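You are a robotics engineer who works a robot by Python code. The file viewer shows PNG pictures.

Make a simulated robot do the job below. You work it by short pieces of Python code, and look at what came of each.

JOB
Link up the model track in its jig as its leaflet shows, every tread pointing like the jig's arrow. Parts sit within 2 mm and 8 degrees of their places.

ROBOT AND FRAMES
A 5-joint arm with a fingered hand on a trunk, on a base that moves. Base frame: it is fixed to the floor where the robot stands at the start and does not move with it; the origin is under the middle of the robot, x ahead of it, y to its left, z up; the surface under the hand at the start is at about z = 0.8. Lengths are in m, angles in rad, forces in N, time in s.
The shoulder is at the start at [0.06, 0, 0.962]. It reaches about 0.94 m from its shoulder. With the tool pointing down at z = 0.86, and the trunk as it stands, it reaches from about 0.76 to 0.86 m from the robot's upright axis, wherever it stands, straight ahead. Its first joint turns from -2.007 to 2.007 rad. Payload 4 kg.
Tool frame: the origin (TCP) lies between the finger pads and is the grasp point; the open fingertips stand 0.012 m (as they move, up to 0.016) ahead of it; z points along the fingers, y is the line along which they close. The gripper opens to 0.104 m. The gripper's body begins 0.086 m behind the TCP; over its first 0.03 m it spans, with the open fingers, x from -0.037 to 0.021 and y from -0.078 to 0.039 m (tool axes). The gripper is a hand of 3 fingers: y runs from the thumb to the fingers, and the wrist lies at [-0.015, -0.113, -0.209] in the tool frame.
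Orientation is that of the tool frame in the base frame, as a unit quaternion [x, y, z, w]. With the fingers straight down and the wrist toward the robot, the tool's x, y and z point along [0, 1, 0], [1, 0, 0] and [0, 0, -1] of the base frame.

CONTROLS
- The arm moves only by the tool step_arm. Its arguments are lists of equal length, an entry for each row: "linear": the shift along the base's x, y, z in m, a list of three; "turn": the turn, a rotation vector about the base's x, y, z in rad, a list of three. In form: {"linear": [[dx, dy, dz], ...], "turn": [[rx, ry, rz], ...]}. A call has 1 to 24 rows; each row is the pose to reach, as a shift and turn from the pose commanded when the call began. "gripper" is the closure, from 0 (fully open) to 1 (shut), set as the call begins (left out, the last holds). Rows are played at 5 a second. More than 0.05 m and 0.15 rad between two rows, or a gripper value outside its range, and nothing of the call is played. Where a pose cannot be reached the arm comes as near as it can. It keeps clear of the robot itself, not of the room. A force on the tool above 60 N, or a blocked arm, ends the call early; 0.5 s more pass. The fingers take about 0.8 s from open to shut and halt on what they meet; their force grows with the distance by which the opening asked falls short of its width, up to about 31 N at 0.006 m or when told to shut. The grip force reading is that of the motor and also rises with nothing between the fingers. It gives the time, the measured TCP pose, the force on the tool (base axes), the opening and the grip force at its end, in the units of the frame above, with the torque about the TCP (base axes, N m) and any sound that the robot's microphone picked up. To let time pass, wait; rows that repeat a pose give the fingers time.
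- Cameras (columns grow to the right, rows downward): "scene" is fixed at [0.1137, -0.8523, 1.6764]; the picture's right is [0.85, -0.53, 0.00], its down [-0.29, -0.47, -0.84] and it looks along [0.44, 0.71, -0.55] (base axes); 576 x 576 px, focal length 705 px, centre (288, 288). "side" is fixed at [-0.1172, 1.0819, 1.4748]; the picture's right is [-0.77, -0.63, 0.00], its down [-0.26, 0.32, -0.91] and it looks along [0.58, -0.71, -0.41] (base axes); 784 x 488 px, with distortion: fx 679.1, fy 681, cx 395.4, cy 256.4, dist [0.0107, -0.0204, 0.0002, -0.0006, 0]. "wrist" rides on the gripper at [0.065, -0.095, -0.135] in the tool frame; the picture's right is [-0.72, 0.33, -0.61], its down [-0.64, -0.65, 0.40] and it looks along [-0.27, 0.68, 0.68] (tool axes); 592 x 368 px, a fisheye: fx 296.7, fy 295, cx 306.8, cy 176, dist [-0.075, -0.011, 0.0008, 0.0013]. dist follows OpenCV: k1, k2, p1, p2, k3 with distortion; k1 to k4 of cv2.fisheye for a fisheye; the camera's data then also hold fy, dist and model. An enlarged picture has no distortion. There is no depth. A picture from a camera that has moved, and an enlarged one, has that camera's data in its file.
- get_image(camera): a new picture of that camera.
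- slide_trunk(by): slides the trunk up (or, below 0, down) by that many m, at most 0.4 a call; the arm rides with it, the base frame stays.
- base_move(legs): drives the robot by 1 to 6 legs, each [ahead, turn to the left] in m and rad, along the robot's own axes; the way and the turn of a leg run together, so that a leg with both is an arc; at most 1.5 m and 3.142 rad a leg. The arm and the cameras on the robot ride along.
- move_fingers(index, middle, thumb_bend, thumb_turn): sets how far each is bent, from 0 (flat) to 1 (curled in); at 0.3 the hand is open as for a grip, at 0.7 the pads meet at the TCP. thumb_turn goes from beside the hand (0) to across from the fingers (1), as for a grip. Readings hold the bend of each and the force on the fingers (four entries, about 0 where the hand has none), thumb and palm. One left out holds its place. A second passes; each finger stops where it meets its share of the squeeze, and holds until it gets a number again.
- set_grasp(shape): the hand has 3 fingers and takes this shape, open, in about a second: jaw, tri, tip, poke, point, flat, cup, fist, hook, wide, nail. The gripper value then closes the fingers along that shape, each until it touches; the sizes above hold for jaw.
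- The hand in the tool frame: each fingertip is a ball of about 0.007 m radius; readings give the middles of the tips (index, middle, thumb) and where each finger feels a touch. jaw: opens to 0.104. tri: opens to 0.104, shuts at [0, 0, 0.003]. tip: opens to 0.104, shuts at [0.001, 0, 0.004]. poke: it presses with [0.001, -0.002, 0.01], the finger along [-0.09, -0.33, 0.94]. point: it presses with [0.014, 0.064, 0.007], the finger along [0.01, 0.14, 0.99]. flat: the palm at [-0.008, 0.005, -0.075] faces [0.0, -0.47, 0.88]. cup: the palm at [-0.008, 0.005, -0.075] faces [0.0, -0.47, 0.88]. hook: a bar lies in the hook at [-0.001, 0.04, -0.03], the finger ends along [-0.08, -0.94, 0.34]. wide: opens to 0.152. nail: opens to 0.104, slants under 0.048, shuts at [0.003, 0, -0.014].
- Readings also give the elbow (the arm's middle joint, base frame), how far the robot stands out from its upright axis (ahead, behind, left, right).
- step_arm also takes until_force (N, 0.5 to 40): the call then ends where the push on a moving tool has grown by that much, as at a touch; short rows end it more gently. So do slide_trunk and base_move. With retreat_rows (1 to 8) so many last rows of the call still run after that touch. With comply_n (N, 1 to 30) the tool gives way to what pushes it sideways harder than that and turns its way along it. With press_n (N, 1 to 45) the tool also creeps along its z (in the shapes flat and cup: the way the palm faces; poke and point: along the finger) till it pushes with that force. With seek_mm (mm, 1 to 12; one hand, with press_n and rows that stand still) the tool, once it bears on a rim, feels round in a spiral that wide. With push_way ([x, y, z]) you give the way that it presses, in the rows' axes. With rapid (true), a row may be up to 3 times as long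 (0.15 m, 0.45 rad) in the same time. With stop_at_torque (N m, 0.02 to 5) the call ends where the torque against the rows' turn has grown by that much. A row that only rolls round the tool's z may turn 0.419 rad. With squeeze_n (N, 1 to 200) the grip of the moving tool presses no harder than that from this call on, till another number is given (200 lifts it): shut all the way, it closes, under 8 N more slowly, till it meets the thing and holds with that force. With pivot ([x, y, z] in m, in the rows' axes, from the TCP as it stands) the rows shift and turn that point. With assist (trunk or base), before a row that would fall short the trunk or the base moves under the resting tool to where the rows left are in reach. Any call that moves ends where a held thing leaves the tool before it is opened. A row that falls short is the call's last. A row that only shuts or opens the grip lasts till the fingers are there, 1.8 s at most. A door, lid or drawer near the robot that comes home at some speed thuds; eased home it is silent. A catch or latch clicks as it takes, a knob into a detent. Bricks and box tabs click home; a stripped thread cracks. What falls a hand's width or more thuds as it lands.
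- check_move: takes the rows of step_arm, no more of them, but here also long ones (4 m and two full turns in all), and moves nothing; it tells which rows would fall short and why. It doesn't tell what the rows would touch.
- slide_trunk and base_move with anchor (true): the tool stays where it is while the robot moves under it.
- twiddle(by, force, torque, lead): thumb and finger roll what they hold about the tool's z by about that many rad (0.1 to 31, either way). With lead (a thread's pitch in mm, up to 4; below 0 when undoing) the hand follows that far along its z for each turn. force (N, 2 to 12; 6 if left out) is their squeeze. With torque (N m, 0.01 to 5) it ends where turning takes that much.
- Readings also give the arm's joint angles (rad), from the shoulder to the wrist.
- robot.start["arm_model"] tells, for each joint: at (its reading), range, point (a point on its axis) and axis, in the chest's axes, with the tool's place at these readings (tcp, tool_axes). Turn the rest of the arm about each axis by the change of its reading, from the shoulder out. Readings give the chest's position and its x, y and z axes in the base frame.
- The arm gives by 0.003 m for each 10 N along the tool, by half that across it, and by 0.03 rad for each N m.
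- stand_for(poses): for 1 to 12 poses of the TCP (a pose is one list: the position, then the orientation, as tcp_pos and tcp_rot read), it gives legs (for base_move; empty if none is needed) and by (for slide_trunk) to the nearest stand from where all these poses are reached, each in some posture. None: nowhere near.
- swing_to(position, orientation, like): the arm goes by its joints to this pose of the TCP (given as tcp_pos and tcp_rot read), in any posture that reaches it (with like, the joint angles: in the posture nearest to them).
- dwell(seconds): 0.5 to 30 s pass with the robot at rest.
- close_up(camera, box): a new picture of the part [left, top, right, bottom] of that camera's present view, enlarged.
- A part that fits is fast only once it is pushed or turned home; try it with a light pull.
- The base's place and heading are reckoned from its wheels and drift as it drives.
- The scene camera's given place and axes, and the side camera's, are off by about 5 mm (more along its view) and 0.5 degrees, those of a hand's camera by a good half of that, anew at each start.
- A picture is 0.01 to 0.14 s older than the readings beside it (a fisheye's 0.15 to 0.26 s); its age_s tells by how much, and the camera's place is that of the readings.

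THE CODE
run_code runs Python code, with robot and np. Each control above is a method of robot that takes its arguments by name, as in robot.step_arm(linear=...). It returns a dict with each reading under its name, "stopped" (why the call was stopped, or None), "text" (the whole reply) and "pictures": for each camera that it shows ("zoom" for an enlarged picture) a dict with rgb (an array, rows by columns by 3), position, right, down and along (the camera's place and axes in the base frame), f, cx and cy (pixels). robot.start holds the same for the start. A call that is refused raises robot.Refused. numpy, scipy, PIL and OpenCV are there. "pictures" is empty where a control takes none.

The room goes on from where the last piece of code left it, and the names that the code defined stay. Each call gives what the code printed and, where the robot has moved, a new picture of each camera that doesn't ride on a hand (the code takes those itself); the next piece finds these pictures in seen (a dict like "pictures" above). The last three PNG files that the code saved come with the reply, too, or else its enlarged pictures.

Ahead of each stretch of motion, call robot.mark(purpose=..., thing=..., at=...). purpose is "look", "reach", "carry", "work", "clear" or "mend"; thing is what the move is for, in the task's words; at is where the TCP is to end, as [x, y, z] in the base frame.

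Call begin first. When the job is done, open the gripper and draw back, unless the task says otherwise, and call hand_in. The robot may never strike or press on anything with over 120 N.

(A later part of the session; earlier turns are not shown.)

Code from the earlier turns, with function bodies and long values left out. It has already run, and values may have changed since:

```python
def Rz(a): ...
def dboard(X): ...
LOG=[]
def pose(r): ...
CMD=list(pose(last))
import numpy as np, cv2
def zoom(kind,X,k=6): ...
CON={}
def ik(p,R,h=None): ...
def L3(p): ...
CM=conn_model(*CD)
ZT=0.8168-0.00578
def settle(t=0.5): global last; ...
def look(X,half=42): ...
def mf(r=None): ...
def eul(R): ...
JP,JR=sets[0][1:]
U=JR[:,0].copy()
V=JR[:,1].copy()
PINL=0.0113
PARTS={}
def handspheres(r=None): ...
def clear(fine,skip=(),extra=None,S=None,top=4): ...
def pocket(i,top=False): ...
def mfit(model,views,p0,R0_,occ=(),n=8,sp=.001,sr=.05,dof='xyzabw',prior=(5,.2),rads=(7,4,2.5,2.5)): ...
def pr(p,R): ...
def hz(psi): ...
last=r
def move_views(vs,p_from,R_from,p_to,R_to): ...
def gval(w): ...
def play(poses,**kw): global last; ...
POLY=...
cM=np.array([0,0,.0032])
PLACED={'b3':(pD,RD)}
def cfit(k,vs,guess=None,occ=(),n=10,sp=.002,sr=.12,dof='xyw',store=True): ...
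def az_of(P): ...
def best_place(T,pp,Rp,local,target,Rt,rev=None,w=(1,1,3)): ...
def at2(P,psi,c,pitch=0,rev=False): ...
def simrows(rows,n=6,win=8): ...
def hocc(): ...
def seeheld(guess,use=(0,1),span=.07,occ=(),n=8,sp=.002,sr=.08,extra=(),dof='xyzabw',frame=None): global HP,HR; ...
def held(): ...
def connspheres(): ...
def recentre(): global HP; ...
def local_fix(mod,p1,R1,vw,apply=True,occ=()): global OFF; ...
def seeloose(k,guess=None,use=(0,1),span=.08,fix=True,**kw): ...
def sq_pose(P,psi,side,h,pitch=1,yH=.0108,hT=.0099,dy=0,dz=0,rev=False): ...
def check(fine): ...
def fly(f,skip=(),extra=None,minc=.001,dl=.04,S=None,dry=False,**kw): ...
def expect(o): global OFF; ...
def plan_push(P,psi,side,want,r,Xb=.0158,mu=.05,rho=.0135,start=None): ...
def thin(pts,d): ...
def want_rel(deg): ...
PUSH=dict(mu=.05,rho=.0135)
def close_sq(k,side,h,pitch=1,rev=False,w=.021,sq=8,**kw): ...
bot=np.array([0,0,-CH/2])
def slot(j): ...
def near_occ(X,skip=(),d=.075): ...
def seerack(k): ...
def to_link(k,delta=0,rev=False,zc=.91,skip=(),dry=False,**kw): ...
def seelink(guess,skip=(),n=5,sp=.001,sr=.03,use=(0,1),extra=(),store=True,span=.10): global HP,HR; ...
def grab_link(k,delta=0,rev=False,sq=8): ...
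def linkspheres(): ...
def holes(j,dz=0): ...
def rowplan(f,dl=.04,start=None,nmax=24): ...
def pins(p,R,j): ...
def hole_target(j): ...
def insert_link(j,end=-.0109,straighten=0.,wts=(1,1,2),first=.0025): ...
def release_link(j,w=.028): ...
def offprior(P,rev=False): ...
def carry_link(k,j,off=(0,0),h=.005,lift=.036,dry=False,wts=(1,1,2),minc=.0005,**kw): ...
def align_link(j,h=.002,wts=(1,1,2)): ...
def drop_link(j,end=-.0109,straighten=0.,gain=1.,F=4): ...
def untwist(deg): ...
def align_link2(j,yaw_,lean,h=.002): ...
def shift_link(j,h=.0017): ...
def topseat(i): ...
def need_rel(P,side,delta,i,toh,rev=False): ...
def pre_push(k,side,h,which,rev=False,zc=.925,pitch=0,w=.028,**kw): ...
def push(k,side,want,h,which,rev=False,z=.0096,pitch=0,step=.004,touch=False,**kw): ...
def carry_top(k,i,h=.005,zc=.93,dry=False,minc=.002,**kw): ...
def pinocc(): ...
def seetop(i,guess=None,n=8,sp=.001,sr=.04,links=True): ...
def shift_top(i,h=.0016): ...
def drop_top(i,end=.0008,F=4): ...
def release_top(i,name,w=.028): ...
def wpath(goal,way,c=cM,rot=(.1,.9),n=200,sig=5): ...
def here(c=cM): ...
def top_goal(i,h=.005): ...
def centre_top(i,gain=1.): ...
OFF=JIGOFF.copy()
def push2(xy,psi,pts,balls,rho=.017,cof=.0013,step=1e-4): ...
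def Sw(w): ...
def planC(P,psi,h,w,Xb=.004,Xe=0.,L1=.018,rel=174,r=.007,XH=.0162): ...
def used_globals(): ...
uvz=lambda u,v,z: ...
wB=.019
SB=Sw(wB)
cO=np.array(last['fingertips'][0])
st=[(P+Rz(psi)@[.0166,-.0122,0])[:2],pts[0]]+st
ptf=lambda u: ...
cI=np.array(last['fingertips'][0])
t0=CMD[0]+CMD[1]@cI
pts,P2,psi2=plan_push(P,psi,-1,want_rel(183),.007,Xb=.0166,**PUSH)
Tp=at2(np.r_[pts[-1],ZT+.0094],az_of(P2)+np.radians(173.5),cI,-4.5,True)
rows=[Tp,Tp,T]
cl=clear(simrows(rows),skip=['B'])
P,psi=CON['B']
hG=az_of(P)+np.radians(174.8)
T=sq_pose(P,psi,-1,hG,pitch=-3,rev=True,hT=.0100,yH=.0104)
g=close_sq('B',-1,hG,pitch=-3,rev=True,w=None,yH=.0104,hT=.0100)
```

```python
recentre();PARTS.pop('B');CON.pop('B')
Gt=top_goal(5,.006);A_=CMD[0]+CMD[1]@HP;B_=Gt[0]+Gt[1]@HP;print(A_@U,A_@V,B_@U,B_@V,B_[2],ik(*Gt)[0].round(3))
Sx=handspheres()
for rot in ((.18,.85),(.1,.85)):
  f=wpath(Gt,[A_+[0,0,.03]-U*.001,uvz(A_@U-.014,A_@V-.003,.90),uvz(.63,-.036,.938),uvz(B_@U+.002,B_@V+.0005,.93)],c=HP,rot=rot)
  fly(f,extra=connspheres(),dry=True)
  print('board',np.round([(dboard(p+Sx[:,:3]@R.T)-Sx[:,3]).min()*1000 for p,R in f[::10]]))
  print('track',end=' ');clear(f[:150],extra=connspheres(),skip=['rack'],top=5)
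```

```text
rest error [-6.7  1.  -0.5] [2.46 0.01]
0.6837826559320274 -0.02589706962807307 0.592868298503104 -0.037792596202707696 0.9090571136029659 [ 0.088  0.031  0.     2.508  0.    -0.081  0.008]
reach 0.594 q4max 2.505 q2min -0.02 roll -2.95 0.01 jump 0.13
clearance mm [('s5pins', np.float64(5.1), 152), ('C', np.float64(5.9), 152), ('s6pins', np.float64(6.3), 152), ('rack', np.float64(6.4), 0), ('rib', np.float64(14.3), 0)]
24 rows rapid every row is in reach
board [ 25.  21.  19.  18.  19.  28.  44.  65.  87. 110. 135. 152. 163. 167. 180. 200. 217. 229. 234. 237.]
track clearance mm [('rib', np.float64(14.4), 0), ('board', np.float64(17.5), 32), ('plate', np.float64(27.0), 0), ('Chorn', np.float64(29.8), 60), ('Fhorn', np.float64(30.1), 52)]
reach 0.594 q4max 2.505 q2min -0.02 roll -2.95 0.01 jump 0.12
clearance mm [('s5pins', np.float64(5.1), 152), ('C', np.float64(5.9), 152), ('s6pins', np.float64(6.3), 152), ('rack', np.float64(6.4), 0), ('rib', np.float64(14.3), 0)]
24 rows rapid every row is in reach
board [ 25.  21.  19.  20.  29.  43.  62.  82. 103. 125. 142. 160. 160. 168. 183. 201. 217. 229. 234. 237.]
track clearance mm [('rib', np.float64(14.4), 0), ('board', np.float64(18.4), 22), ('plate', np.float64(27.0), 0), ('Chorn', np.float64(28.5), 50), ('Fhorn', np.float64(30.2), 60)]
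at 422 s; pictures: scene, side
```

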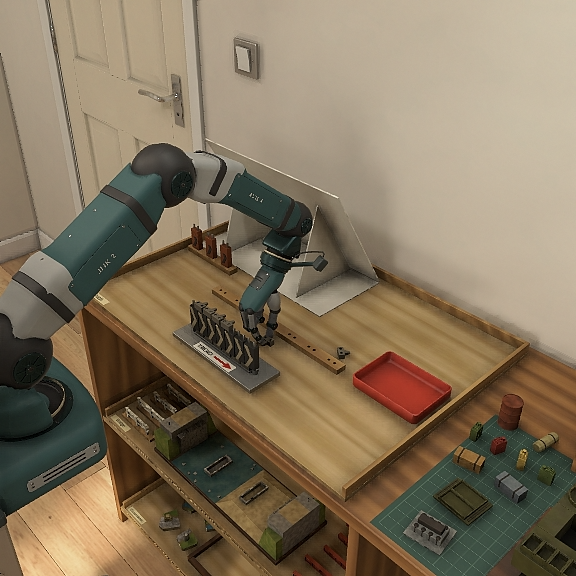

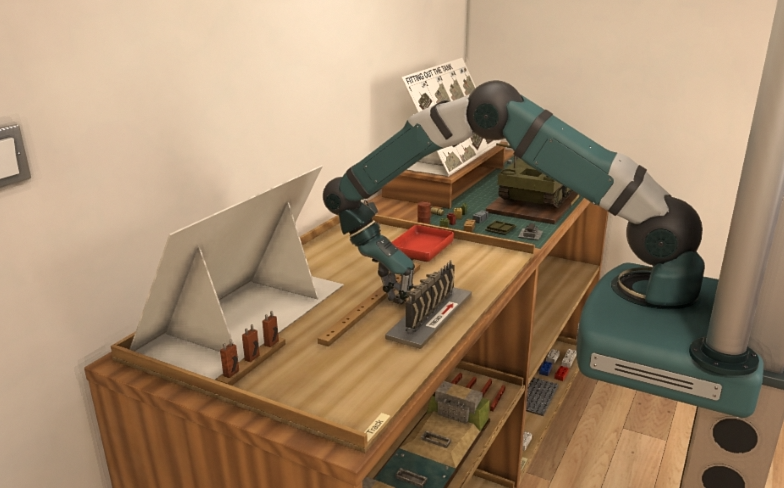

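```python
m,y_,d=topseat(5);Gt,e,x=best_place(CMD,*held(),bot,m+[0,0,PINL+.006],JR@Rz(np.radians(y_*.6)),w=(1,1,2));print(e,x,y_,d)
B_=Gt[0]+Gt[1]@HP
f=wpath(Gt,[A_+[0,0,.028]-U*.009,uvz(A_@U-.022,A_@V-.003,.90),uvz(.628,-.036,.938),uvz(B_@U+.002,B_@V+.0005,.93)],c=HP,rot=(.1,.84))
print('board',np.round([(dboard(p+Sx[:,:3]@R.T)-Sx[:,3]).min()*1000 for p,R in f[:70:7]]));clear(f[:140],extra=connspheres(),skip=['rack'],top=4)
robot.mark(purpose='carry',thing='connector',at=L3(Gt[0]))
fly(f,extra=connspheres());print(last['grasp_force'],last['fingertips'])
e=seetop(5,n=10,sp=.002,sr=.06)
```

```text
[-6.3  0.9 -1.1] [2.46 0.02] 2.8634708857365228 0.01292021558679156
board [25. 24. 24. 25. 27. 33. 41. 51. 63. 76.]
clearance mm [('rib', np.float64(14.4), 0), ('Chorn', np.float64(18.8), 50), ('Fhorn', np.float64(20.9), 60), ('board', np.float64(24.3), 12)]
reach 0.594 q4max 2.507 q2min -0.02 roll -2.95 0.02 jump 0.12
clearance mm [('s5pins', np.float64(5.2), 152), ('C', np.float64(6.0), 152), ('s6pins', np.float64(6.3), 152), ('rack', np.float64(6.4), 0), ('rib', np.float64(14.3), 0)]
24 rows rapid every row is in reach
t 427.9 F [0.2 0.2 0.1] err [ 3.   1.2 -0.2]
8.1 [[0.0005, 0.0097, 0.0036], [-0.0087, -0.0022, -0.059], [-0.0001, -0.0117, 0.003]]
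held (np.float64(0.66), [(79, 0.16), (274, 0.1)]) jig [  2.65 -41.25  87.45] ypr [ 0.5 -1.2 -7. ] 
 index [  9.3 -10.3   2.1] thumb [-12.1  -8.5   2.5]
  s5 0.63 [-0.04  0.03  0.14] [-0.2  0.1 -0.1]
  s6 0.67 [0.43 0.2  0.29] [-1.1  0.1 -0.7]
bottom off [ 2.45 -0.48 18.57] pin line yaw 2.8 pin gap 12.3 [-0.0001, -0.0117, 0.003]
at 428 s; pictures: scene, side, a.png
```

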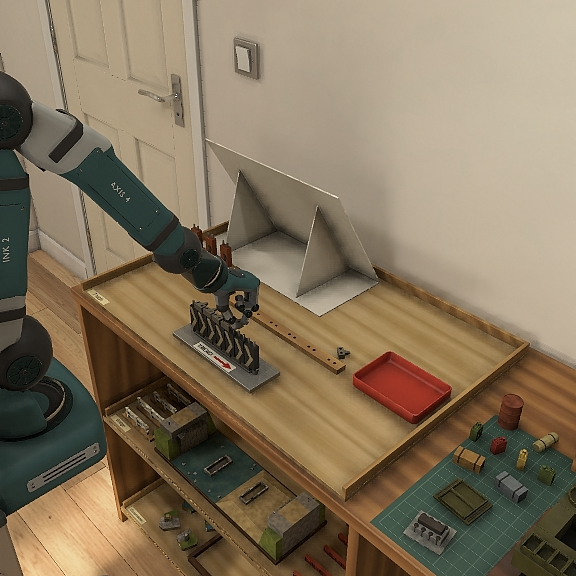

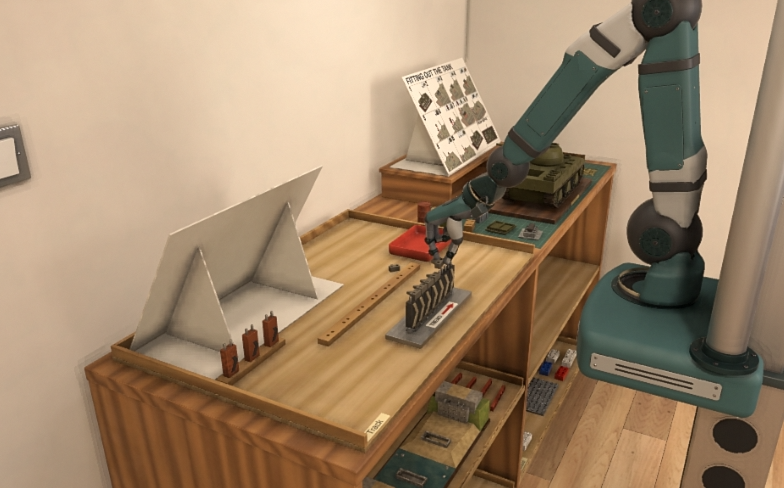

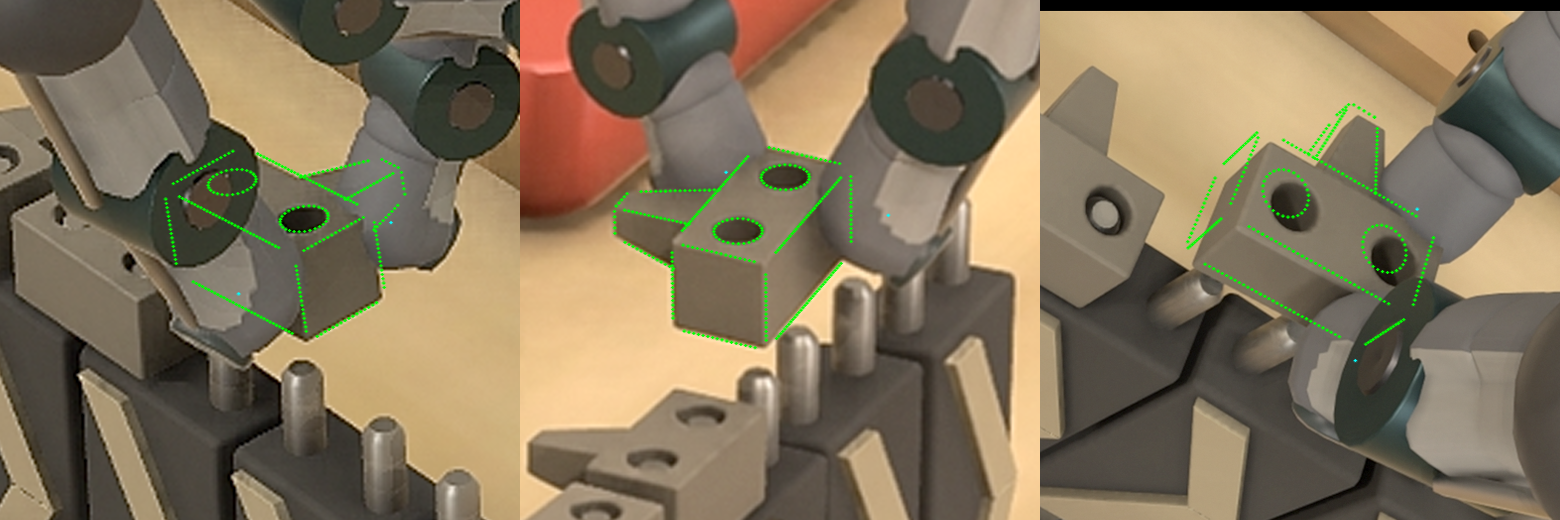

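```python
e=shift_top(5,h=.0013)
```

```text
held (np.float64(0.68), [(83, 0.13), (266, 0.08)]) jig [ -0.21 -41.19  82.42] ypr [ 0.1 -1.  -6.9] 
 index [ 9.7 -9.8  2.1] thumb [-11.6  -8.2   2.4]
bottom off [-0.43 -0.4  13.54] pin line yaw 2.8 pin gap 12.3 [-0.0001, -0.0117, 0.003]
at 429 s; pictures: scene, side, a.png
```

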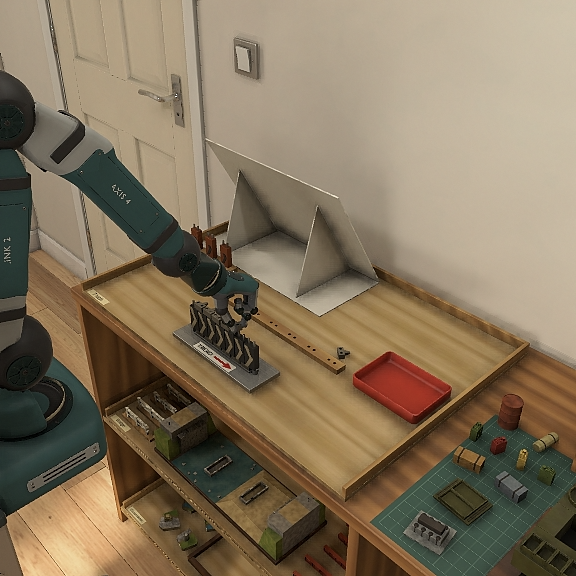

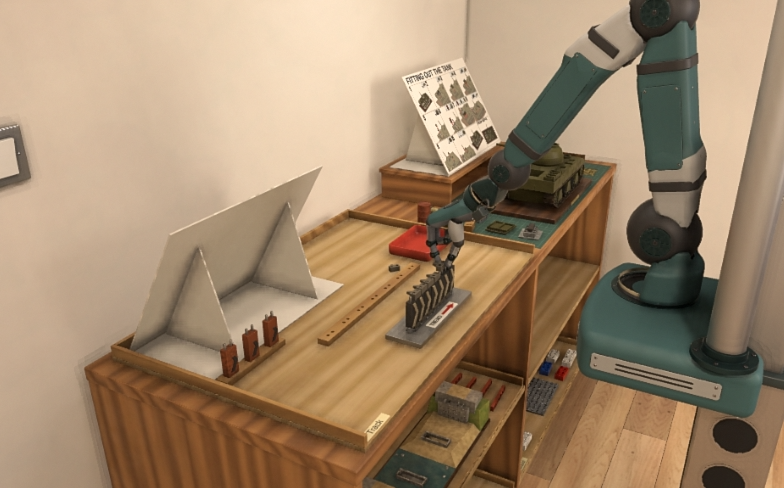

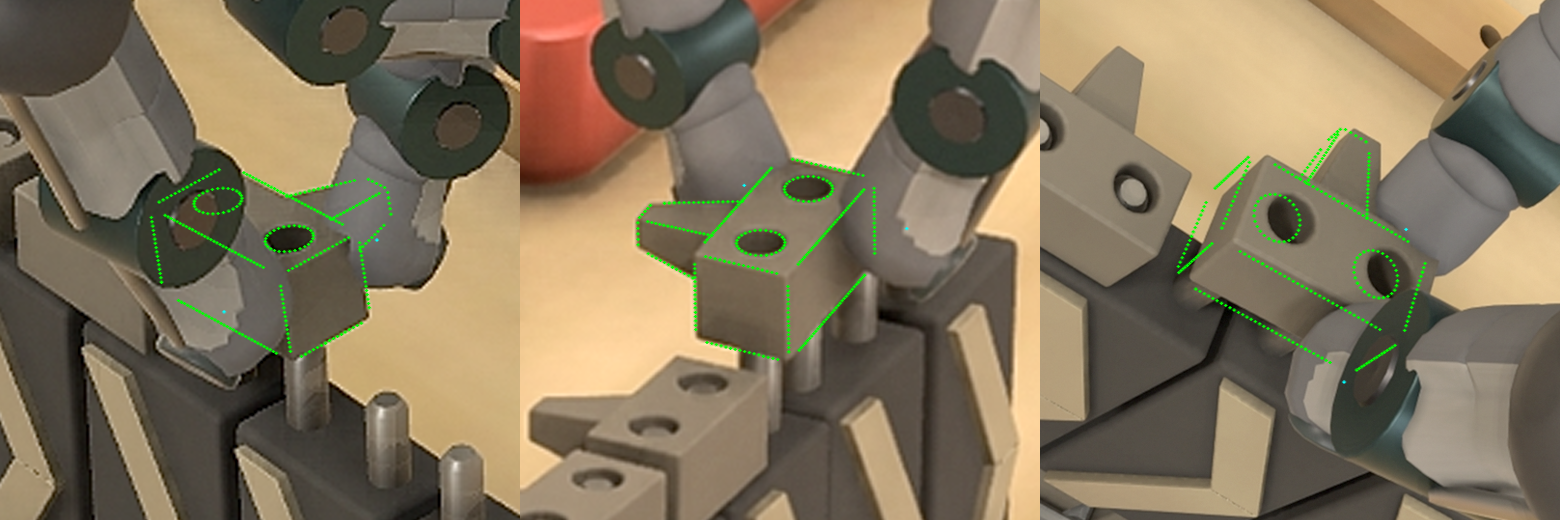

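```python
e=drop_top(5,end=.0003)
```

```text
t 431.0 F [ 0.2 -0.7  1.8] 7.6 [0.0005, 0.0097, 0.0036] [-0.0001, -0.0117, 0.003]
held (np.float64(0.64), [(83, 0.16), (213, 0.11)]) jig [ -0.47 -40.37  69.72] ypr [ 0.2 -0.2  0.3] 
 index [10.4 -9.9  2.8] thumb [-11.   -8.2   2.7]
  s5 0.65 [-0.2   0.95  0.48] [-0.2 -0.1 -0.8]
  s6 0.65 [-0.13  0.8   0.55] [-0.7 -0.2 -0.7]
bottom off [-0.22  0.14  0.45] pin line yaw 0.5 pin gap 13.03 [-0.0001, -0.0117, 0.003]
at 431 s; pictures: scene, side, a.png
```

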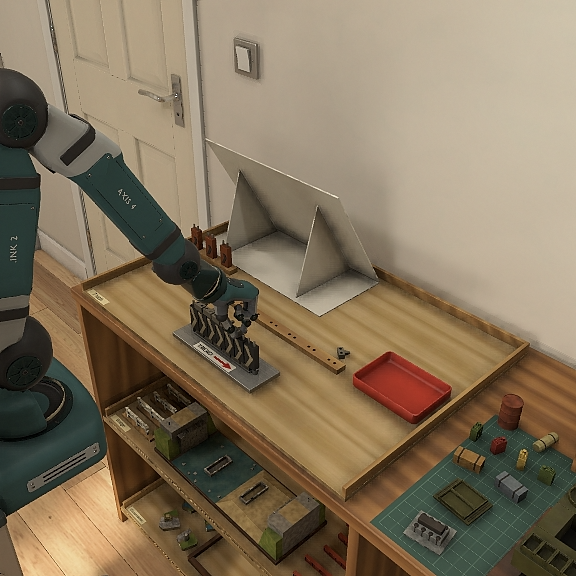

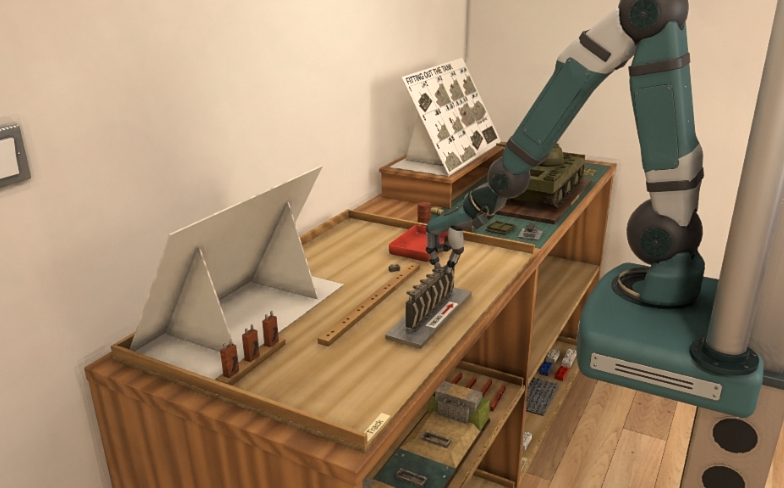

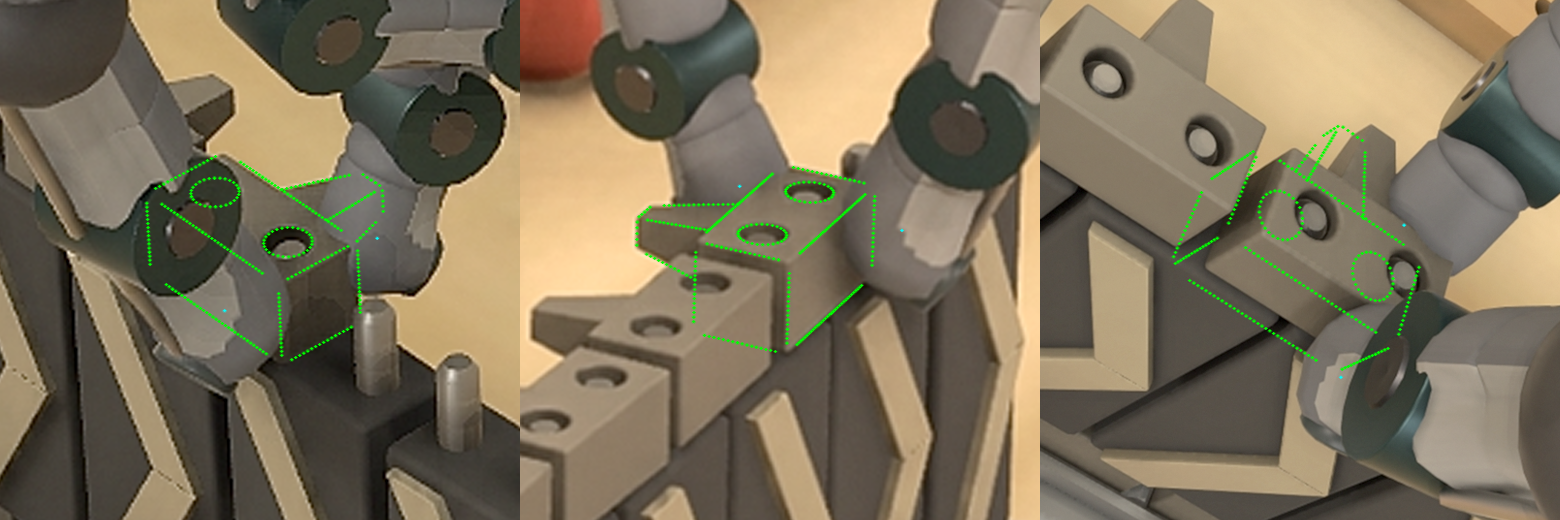

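```python
p,R=held();d=(pocket(5,True)+JR@[.0003,-.0001,0]-p)*[.8,.8,0];g=(CMD[0]+d,CMD[1]);robot.mark(purpose='work',thing='connector',at=L3(g[0]))
play([g]);settle();print('F',mf().round(1));e=seetop(5,n=6,sp=.0007);p,R=held();o=(p-pocket(5,True))@JR*1000;print('off nominal',o.round(2))
if np.hypot(o[0]-.3,o[1]+.1)<.9: release_top(5,'B')
```

```text
F [-0.3  0.3 -0.3]
held (np.float64(0.64), [(73, 0.16), (214, 0.11)]) jig [  2.64 -41.21  69.98] ypr [-0.8 -0.1 -0.5] 
 index [  6.5 -10.1   1.9] thumb [-12.7  -8.2   2.9]
  s5 0.65 [1.29 0.58 0.5 ] [1.  2.2 0.1]
  s6 0.43 [0.75 1.42 0.84] [-0.3  0.3 -2.9]
bottom off [ 1.37 -0.34  0.76] pin line yaw -13.4 pin gap 12.17 [0.0007, -0.0111, 0.0024]
off nominal [2.64 0.62 1.23]
at 432 s; pictures: scene, side, a.png
```

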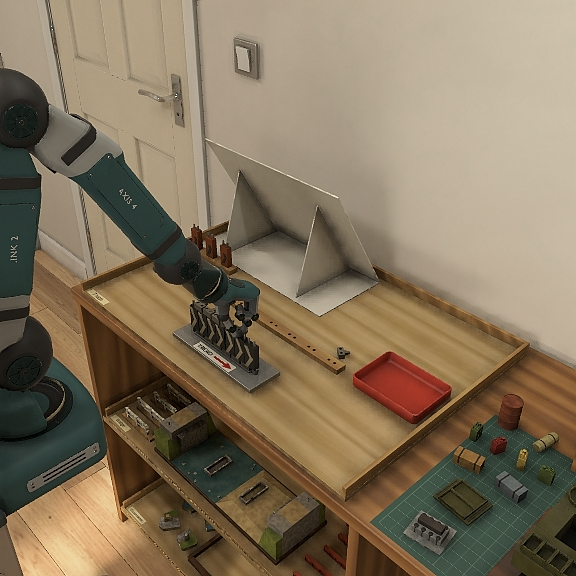

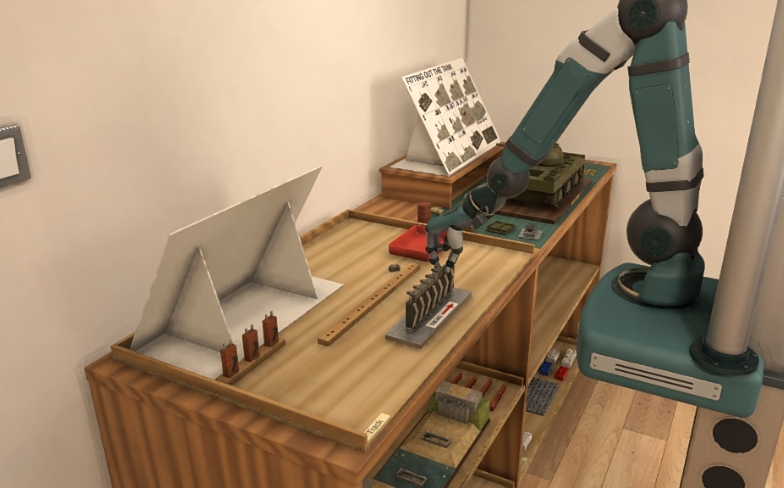

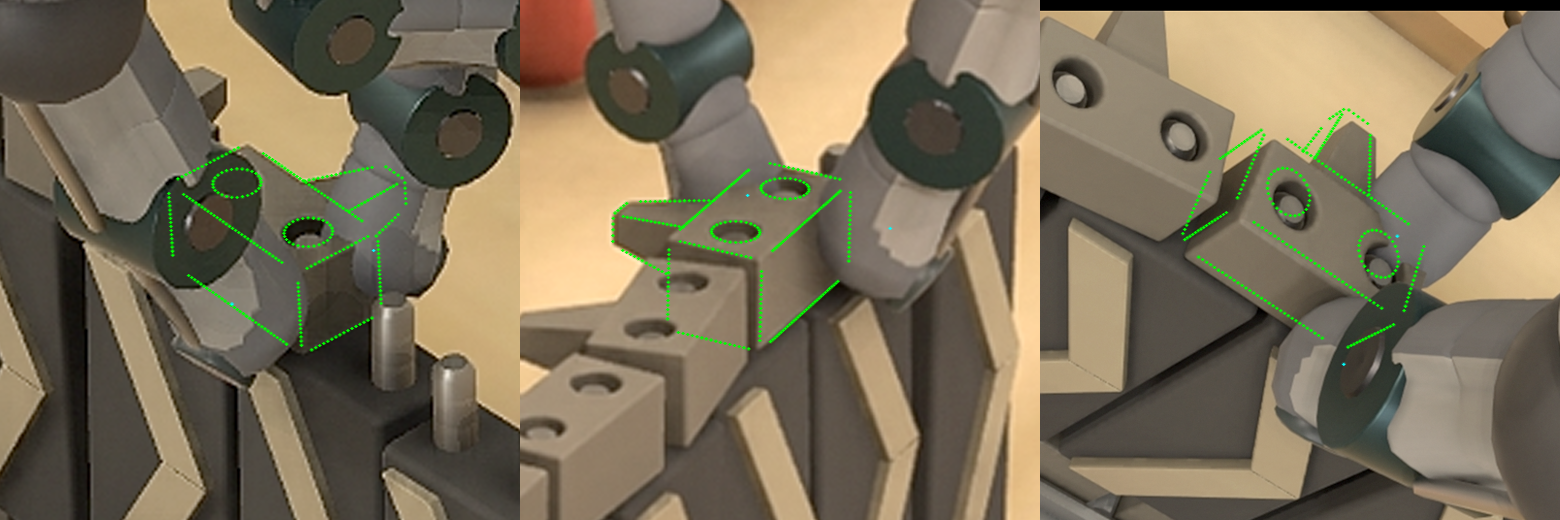

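```python
for r in LOG[-6:]: print(r['clock'],r['fingertips'],r['grasp_force'],r['grip_width'],r.get('touch'),np.round(np.array(r['tcp_pos'])@JR*1000,1),np.round(r['joint angles'],4),r['bend'])
p,R=held(); vs=look(p,50)
print(CMD[0]@JR*1000)
```

```text
420.3 [[0.0003, 0.0175, 0.0037], [-0.0081, -0.0038, -0.0471], [0.0, -0.018, 0.0023]] 0.0 0.0193 [[0.0025, 0.0181, 0.0114], None, None] [682.4 -14.8 821.5] [-0.066  0.935  0.     1.311  0.     1.497 -2.943] [0.62, 0.93, 0.63, 1.0]
421.6 [[0.0006, 0.0107, 0.0041], [-0.0091, -0.0039, -0.0524], [-0.0003, -0.0125, 0.0016]] 7.8 0.01 [[0.0009, 0.0057, 0.0033], None, [0.0014, -0.0065, 0.002]] [681.8 -17.1 822. ] [-0.065  0.934  0.     1.314  0.     1.494 -2.943] [0.67, 0.96, 0.66, 1.0]
427.4 [[0.0006, 0.009, 0.0039], [-0.0087, -0.0022, -0.059], [0.0, -0.0126, 0.0023]] 7.7 0.0091 [[0.0006, 0.0059, 0.0033], None, [0.0007, -0.0067, 0.0024]] [597.6 -46.4 916.9] [ 0.089  0.037  0.     2.508  0.    -0.094  0.021] [0.68, 1.0, 0.66, 1.0]
428.4 [[0.0005, 0.0097, 0.0036], [-0.0087, -0.0022, -0.059], [-0.0001, -0.0117, 0.003]] 8.2 0.0092 [[0.0019, 0.0048, 0.0036], None, [0.0015, -0.007, 0.003]] [593.1 -45.6 910.7] [ 0.091  0.045  0.     2.52   0.    -0.112  0.019] [0.67, 1.0, 0.66, 1.0]
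430.5 [[0.0005, 0.0097, 0.0036], [-0.0087, -0.0022, -0.059], [-0.0001, -0.0117, 0.003]] 7.3 0.0093 [[0.0006, 0.005, 0.0043], None, [-0.0003, -0.0067, 0.0023]] [593.6 -44.7 896.5] [ 0.089  0.089  0.     2.529  0.    -0.166  0.021] [0.67, 1.0, 0.66, 1.0]
431.7 [[0.0004, 0.0081, 0.0041], [-0.0087, -0.0022, -0.059], [0.0007, -0.0111, 0.0024]] 7.5 0.0073 [[0.0013, 0.006, 0.0021], None, [0.0007, -0.0056, 0.003]] [595.3 -46.4 897.3] [ 0.091  0.093  0.     2.524  0.    -0.164  0.019] [0.69, 1.0, 0.67, 1.0]
[593.209  -47.4703 898.6459]
at 432 s; pictures: 1467_zoom.png, 1468_zoom.png, 1469_zoom.png
```

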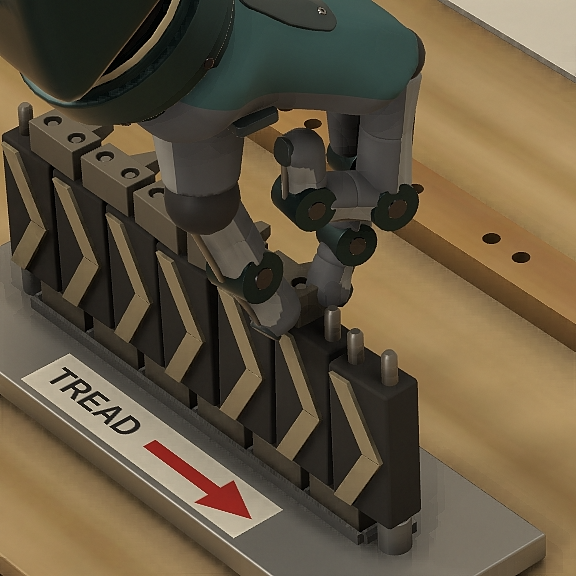

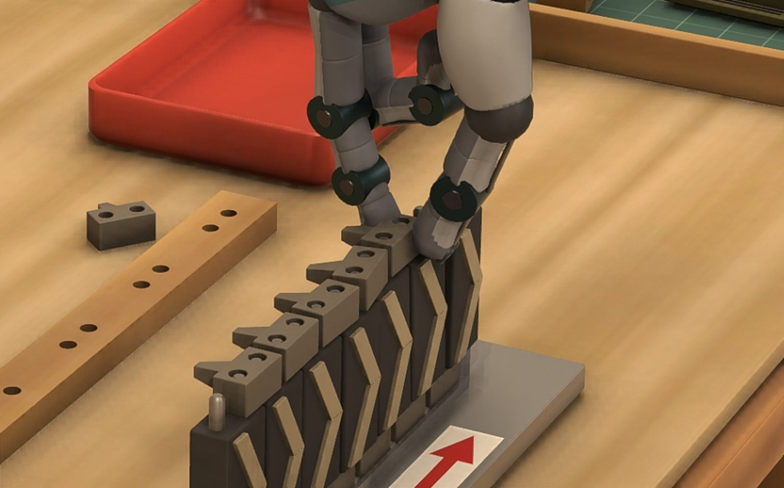

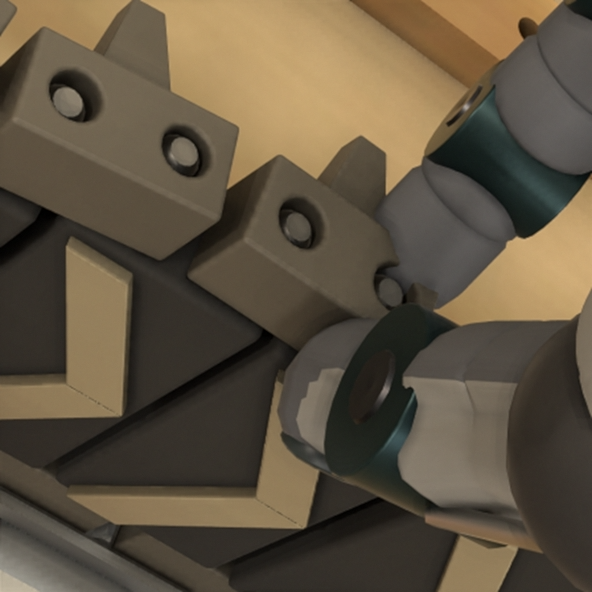

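```python
g=(CMD[0]+JR@[-.0015,-.0002,-.0002],CMD[1]);robot.mark(purpose='mend',thing='connector',at=L3(g[0]))
play([g]);settle();print('F',mf().round(1),last['fingertips'],last['grasp_force'])
for j in (5,6): PLACED['s%d'%j]=(slot(j)+JR@[.0002,.0003,.0002],JR.copy());PARTS['s%d'%j]=('link',)+PLACED['s%d'%j]
e=seetop(5,guess=(pocket(5,True)+JR@[.0005,.0002,.0008],JR.copy()),n=10,sp=.0012);p,R=held();o=(p-pocket(5,True))@JR*1000;print('off nominal',o.round(2))
```

```text
F [-0.4  0.1  0.3] [[0.0004, 0.0081, 0.0041], [-0.0087, -0.0022, -0.059], [0.0007, -0.0111, 0.0024]] 7.9
held (np.float64(0.59), [(69, 0.24), (225, 0.11)]) jig [  1.12 -41.63  69.54] ypr [-1.3  0.   0. ] 
 index [ 6.5 -9.8  2.3] thumb [-12.6  -8.    3.2]
  s5 0.68 [0.51 0.52 0.37] [ 1.   0.5 -0.1]
  s6 0.67 [0.44 0.48 0.33] [-0.3  0.2 -0.1]
bottom off [ 0.37 -0.36  0.44] pin line yaw -1.5 pin gap 12.89 [0.0007, -0.0111, 0.0024]
off nominal [1.12 0.19 0.79]
at 433 s; pictures: scene, side, a.png
```

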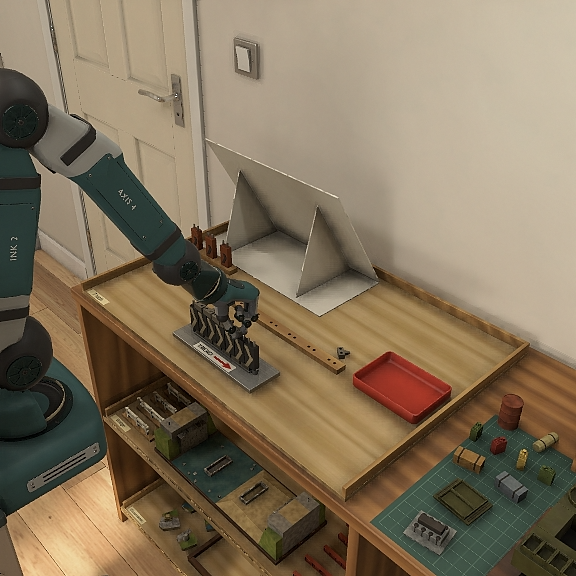

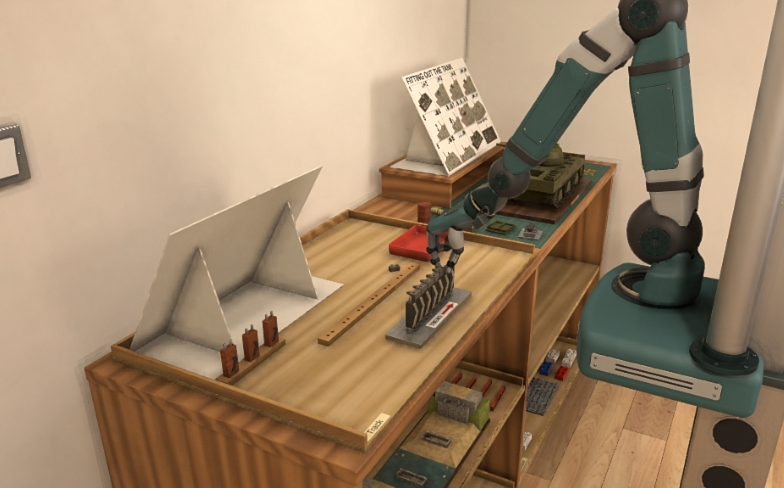

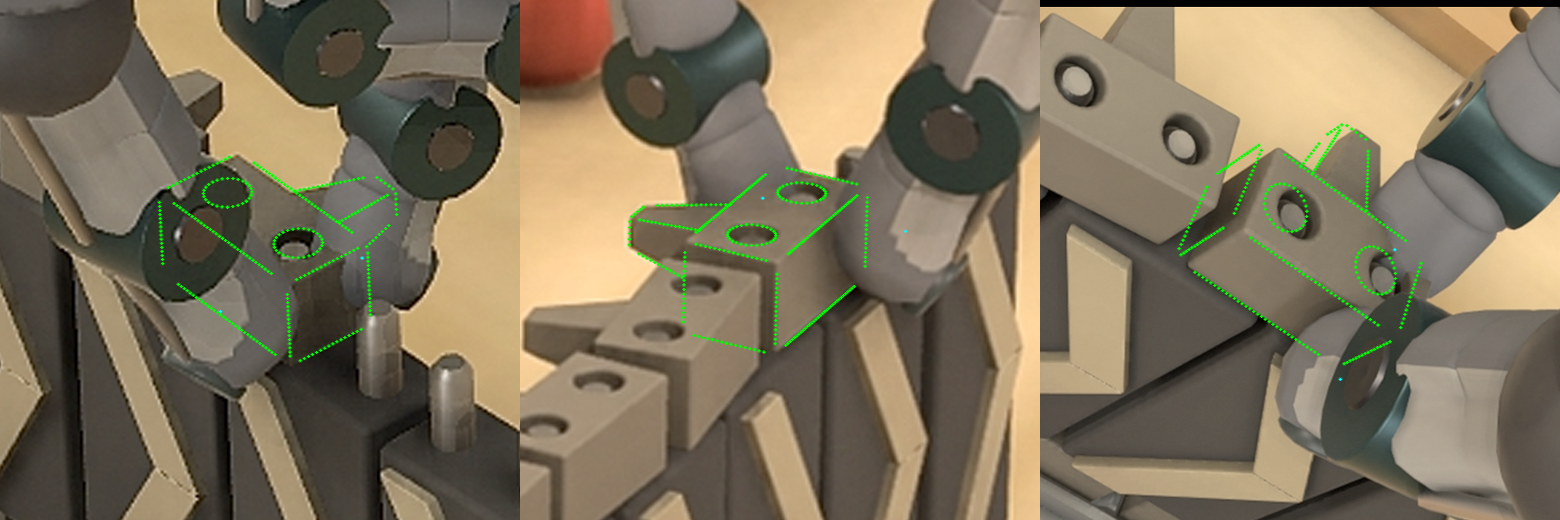

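```python
release_top(5,'B')
def seetopk(i,name):
    p0,R0_=PLACED['t%d'%i];vs=[zoom('scene',p0),zoom('side',p0)]
    p1,R1,info=mfit(CM,vs,p0,R0_,occ=hocc()+near_occ(p0,[name],d=.07),n=10,sp=.0008,sr=.06,rads=(7,4,2.5))
    print('t%d'%i,name,info,((p1-pocket(i,True))@JR*1000).round(2),eul(JR.T@R1))
    if info[0]>.5: PLACED['t%d'%i]=(p1,R1);PARTS[name]=('conn',p1,R1)
    return vs
seetopk(4,'C');_=seetopk(3,'F')
```

```text
F [ 0.  -0.2 -0. ]
held (np.float64(0.69), [(218, 0.12), (220, 0.08)]) jig [  0.71 -41.46  69.22] ypr [-0.9 -0.3 -0.2] 
 index [ 19.5 -11.4   2.8] thumb [-23.6  -7.5   2.3]
  s5 0.63 [0.33 0.47 0.23] [ 1.1  0.2 -0.2]
  s6 0.65 [0.41 0.52 0.18] [-0.3  0.1 -0.2]
bottom off [ 0.18 -0.27  0.26] pin line yaw -0.3 pin gap 12.8 [0.0003, -0.0225, 0.0033]
off nominal [0.71 0.36 0.47]
t4 C (np.float64(0.72), [(99, 0.14), (247, 0.08)]) [0.22 0.27 0.56] [ 4.7 -0.  -0. ]
t3 F (np.float64(0.75), [(0, None), (209, 0.06)]) [ 2.48 -4.29 -1.71] [-3.5 -0.2 -0.4]
at 435 s; pictures: scene, side, a.png
```

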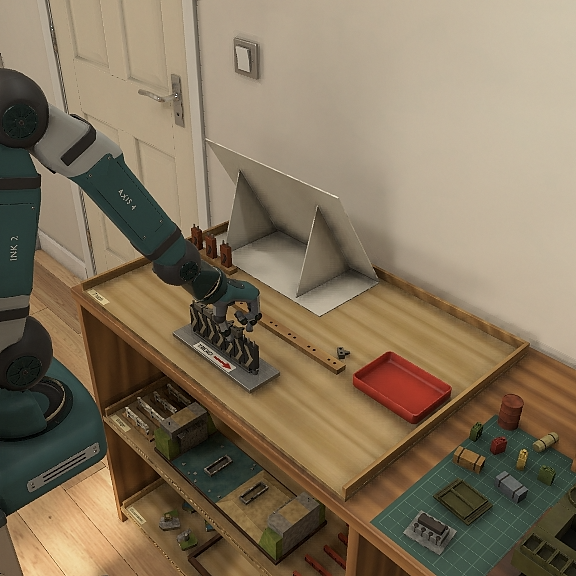

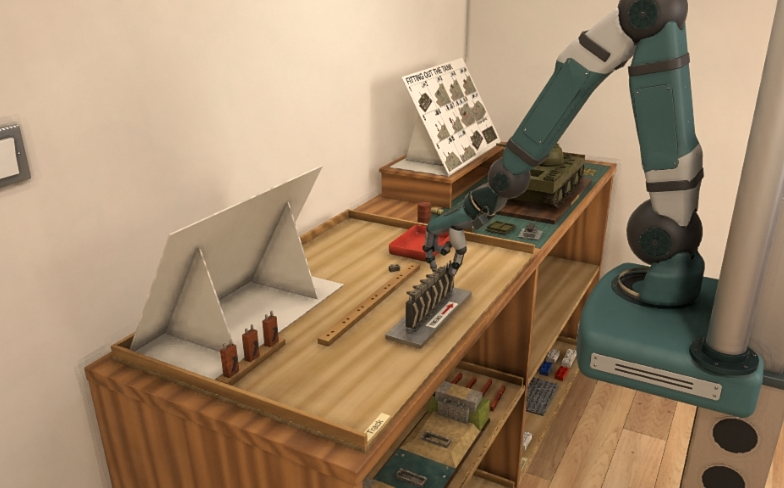

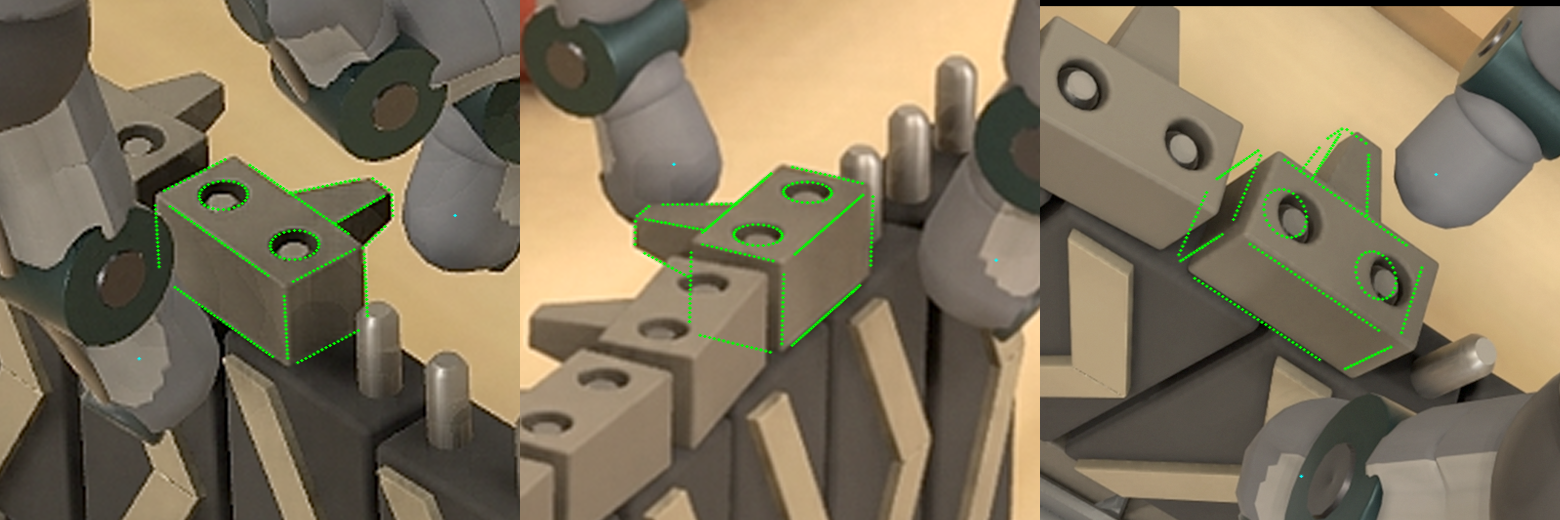

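```python
print(last['clock'], last['fingertips'], last['grip_width'])
PLACED['t3']=(pocket(3,True)+JR@[.00006,.00003,.0005],JR@Rz(np.radians(-3)));PARTS['F']=('conn',)+PLACED['t3']   # the last fit of F had one view only
p,R=PLACED['t5'];vs=look(p,50);vs[2]=move_views([vs[2]],*pose(last),*CMD)[0]
x=local_fix(CM,p,R,vs[2],apply=True,occ=near_occ(p,['B']));print('OFF',(OFF@JR*1000).round(2))
P,psi=CON['E'];cfit('E',[zoom('scene',P),zoom('side',P)],occ=hocc()+near_occ(P,['E'],d=.2),n=6,sp=.001,sr=.05);P,psi=CON['E']
for de in (-4,-7): need_rel(P+U*.018-V*.008,-1,de,6,False)
def dpoly(xy,ps,x):
    q=Rz(ps)[:2,:2].T@(x-xy);D=np.roll(POLY,-1,0)-POLY;f=np.clip(((q-POLY)*D).sum(1)/(D*D).sum(1),0,1);return np.linalg.norm(q-POLY-f[:,None]*D,axis=1).min()
def planE(P,psi,h,rel,sep,u0=.7487,Yp=-.0098,r=.0077,start=None):
    xy=np.array(P[:2]);R2=lambda a:Rz(a)[:2,:2];S_=xy+R2(psi)@[-.0171,.008] if start is None else start;pts=[S_];md=1
    def go(nx):
        nonlocal xy,psi,md
        xy,psi,hh=push2(xy,psi,[pts[-1],nx],[(np.zeros(2),r)])[-1];pts.append(nx);md=min(md,dpoly(xy,psi,nx+hz(h)[:2]*sep))
    for k in range(200):
        q=R2(psi).T@(pts[-1]-xy)
        if q[1]<Yp: break
        go(pts[-1]-V[:2]*.0004+U[:2]*np.clip(u0-pts[-1]@U[:2],-.0002,.0002)+U[:2]*(.0003 if q[1]<-.005 else 0));u0=max(u0,pts[-1]@U[:2]) if q[1]<-.005 else u0
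    n1=len(pts)
    for k in range(400):
        if want_rel(rel)(np.r_[xy,P[2]],psi)<=0: break
        go(xy+R2(psi)@[-.0059-r+.0004,Yp])
    return pts,np.r_[xy,P[2]],psi,md,n1
hE=az_of(P)+np.radians(1);cT=np.array(last['fingertips'][2]);sep=last['fingertips'][0][1]-cT[1]
pts,P2,psi2,md,n1=planE(P,psi,hE,8,sep);print('end',P2@U,P2@V,np.degrees(psi2-psi),'index gap',md-.007,n1,len(pts))
print(np.round([[x@U[:2],x@V[:2]] for x in pts[::8]],4))
rows=[at2(np.r_[x,ZT+.010],hE,cT,1) for x in pts[::3]];clear(rows,skip=['E']);check(rows)
```

```text
435.3 [[0.0001, 0.0208, 0.0042], [-0.0084, -0.0039, -0.0478], [0.0003, -0.0225, 0.0033]] 0.0283
 wrist (np.float64(0.8), [(280, 0.05)]) lateral [1.06 0.99 0.27] depth -1.8
 tip 2 off [ 0.64 -0.29  0.45] ([22, 26], 0.09)
 tip 0 off [ 1.71  0.61 -0.79] ([34, 22], 0.04)
 hand off [ 1.23  0.64 -0.08]
OFF [ 2.43  0.64 -0.58]
E (np.float64(0.83), [(308, 0.05), (273, 0.08)]) u,v,z 0.7587 -0.1505 0.8168 horn-U -37.5 rel -25.3 moved [ 0. -0.  0.]
needs rel 6.0 rest [-0.3  0.  -0. ] [ 2.48 -0.1 ] pick roll -0.09
needs rel 7.0 rest [ 0.3 -0.   0. ] [ 2.48 -0.04] pick roll -0.05
end 0.7820589144047215 -0.1621567102648845 33.23251380004546 index gap 0.0037932567577498395 87 101
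[[ 0.75   -0.1337]
 [ 0.7487 -0.1369]
 [ 0.7487 -0.1401]
 [ 0.7487 -0.1433]
 [ 0.7487 -0.1465]
 [ 0.7487 -0.1497]
 [ 0.7511 -0.1529]
 [ 0.7535 -0.1561]
 [ 0.7559 -0.1593]
 [ 0.7583 -0.1625]
 [ 0.7607 -0.1657]
 [ 0.7633 -0.1683]
 [ 0.7662 -0.17  ]]
clearance mm [('rack', np.float64(4.3), 4), ('tray', np.float64(28.4), 34), ('Bhorn', np.float64(71.9), 2), ('B', np.float64(79.3), 2)]
reach 0.496 q4max 1.873 q2min 0.66 roll -0.08 -0.02 jump 0.01
at 435 s; pictures: 1500_zoom.png, 1501_zoom.png, 1502_zoom.png
```

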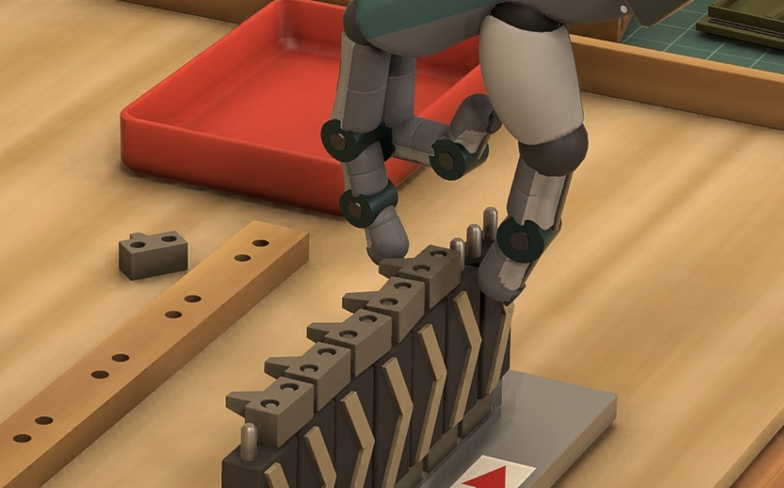

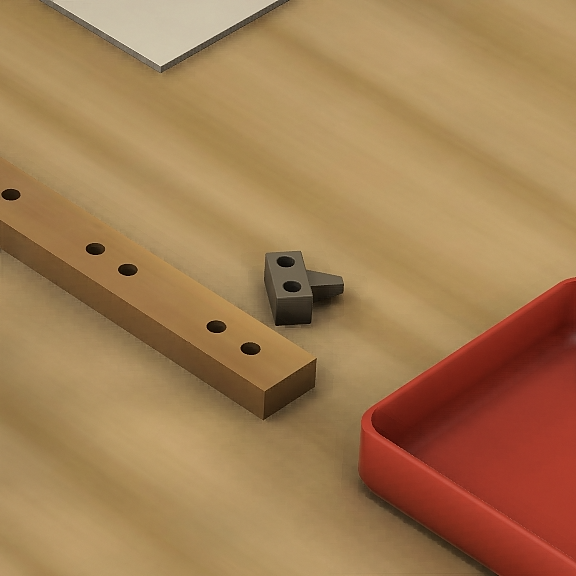

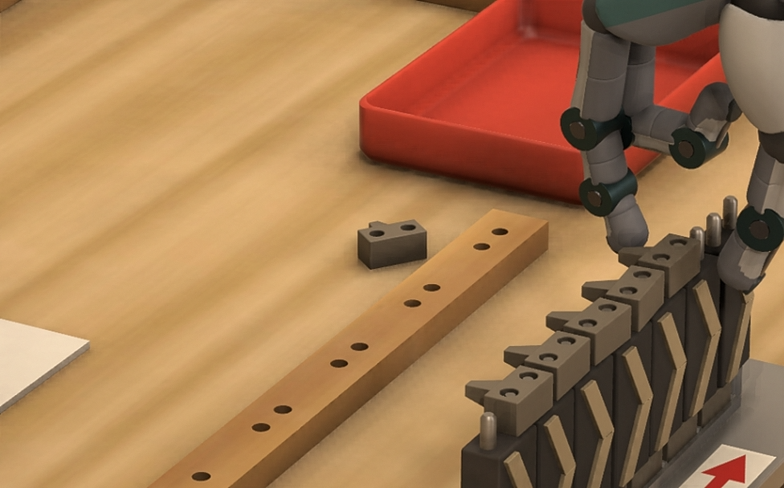

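```python
TE=at2(np.r_[pts[0]+U[:2]*.0005+V[:2]*.001,ZT+.017],hE,cT,1);B_=TE[0]+TE[1]@cM
expect(offprior(P));A_=here();print(A_@U,A_@V,A_[2],B_@U,B_@V,B_[2])
f=wpath(TE,[A_+[0,0,.022]+U*.001-V*.001,uvz(A_@U+.04,A_@V-.018,.93),uvz(.74,-.122,.905),uvz(B_@U-.001,B_@V+.001,.858)],rot=(.2,.85))
robot.mark(purpose='reach',thing='connector',at=L3(TE[0]))
fly(f)
p1,R1=seeloose('E')
```

```text
0.5915616570978324 -0.04700916290977684 0.8952484027506306 0.7725096555140908 -0.13738459077934323 0.8285162040418432
reach 0.472 q4max 2.532 q2min 0.02 roll -0.02 0.02 jump 0.0
clearance mm [('Bhorn', np.float64(0.6), 0), ('E', np.float64(5.1), 62), ('B', np.float64(6.5), 0), ('s6', np.float64(7.8), 0), ('rack', np.float64(8.4), 62)]
9 rows  every row is in reach
Traceback (most recent call last):
  File "code212", line 5, in <module>
    fly(f)
    ~~~^^^
  File "code90", line 31, in fly
    assert ok and c>minc and 'every row' in t,'not flown'
           ^^^^^^^^^^^^^^^^^^^^^^^^^^^^^^^^^^
AssertionError: not flown
at 435 s; pictures: scene, side
```

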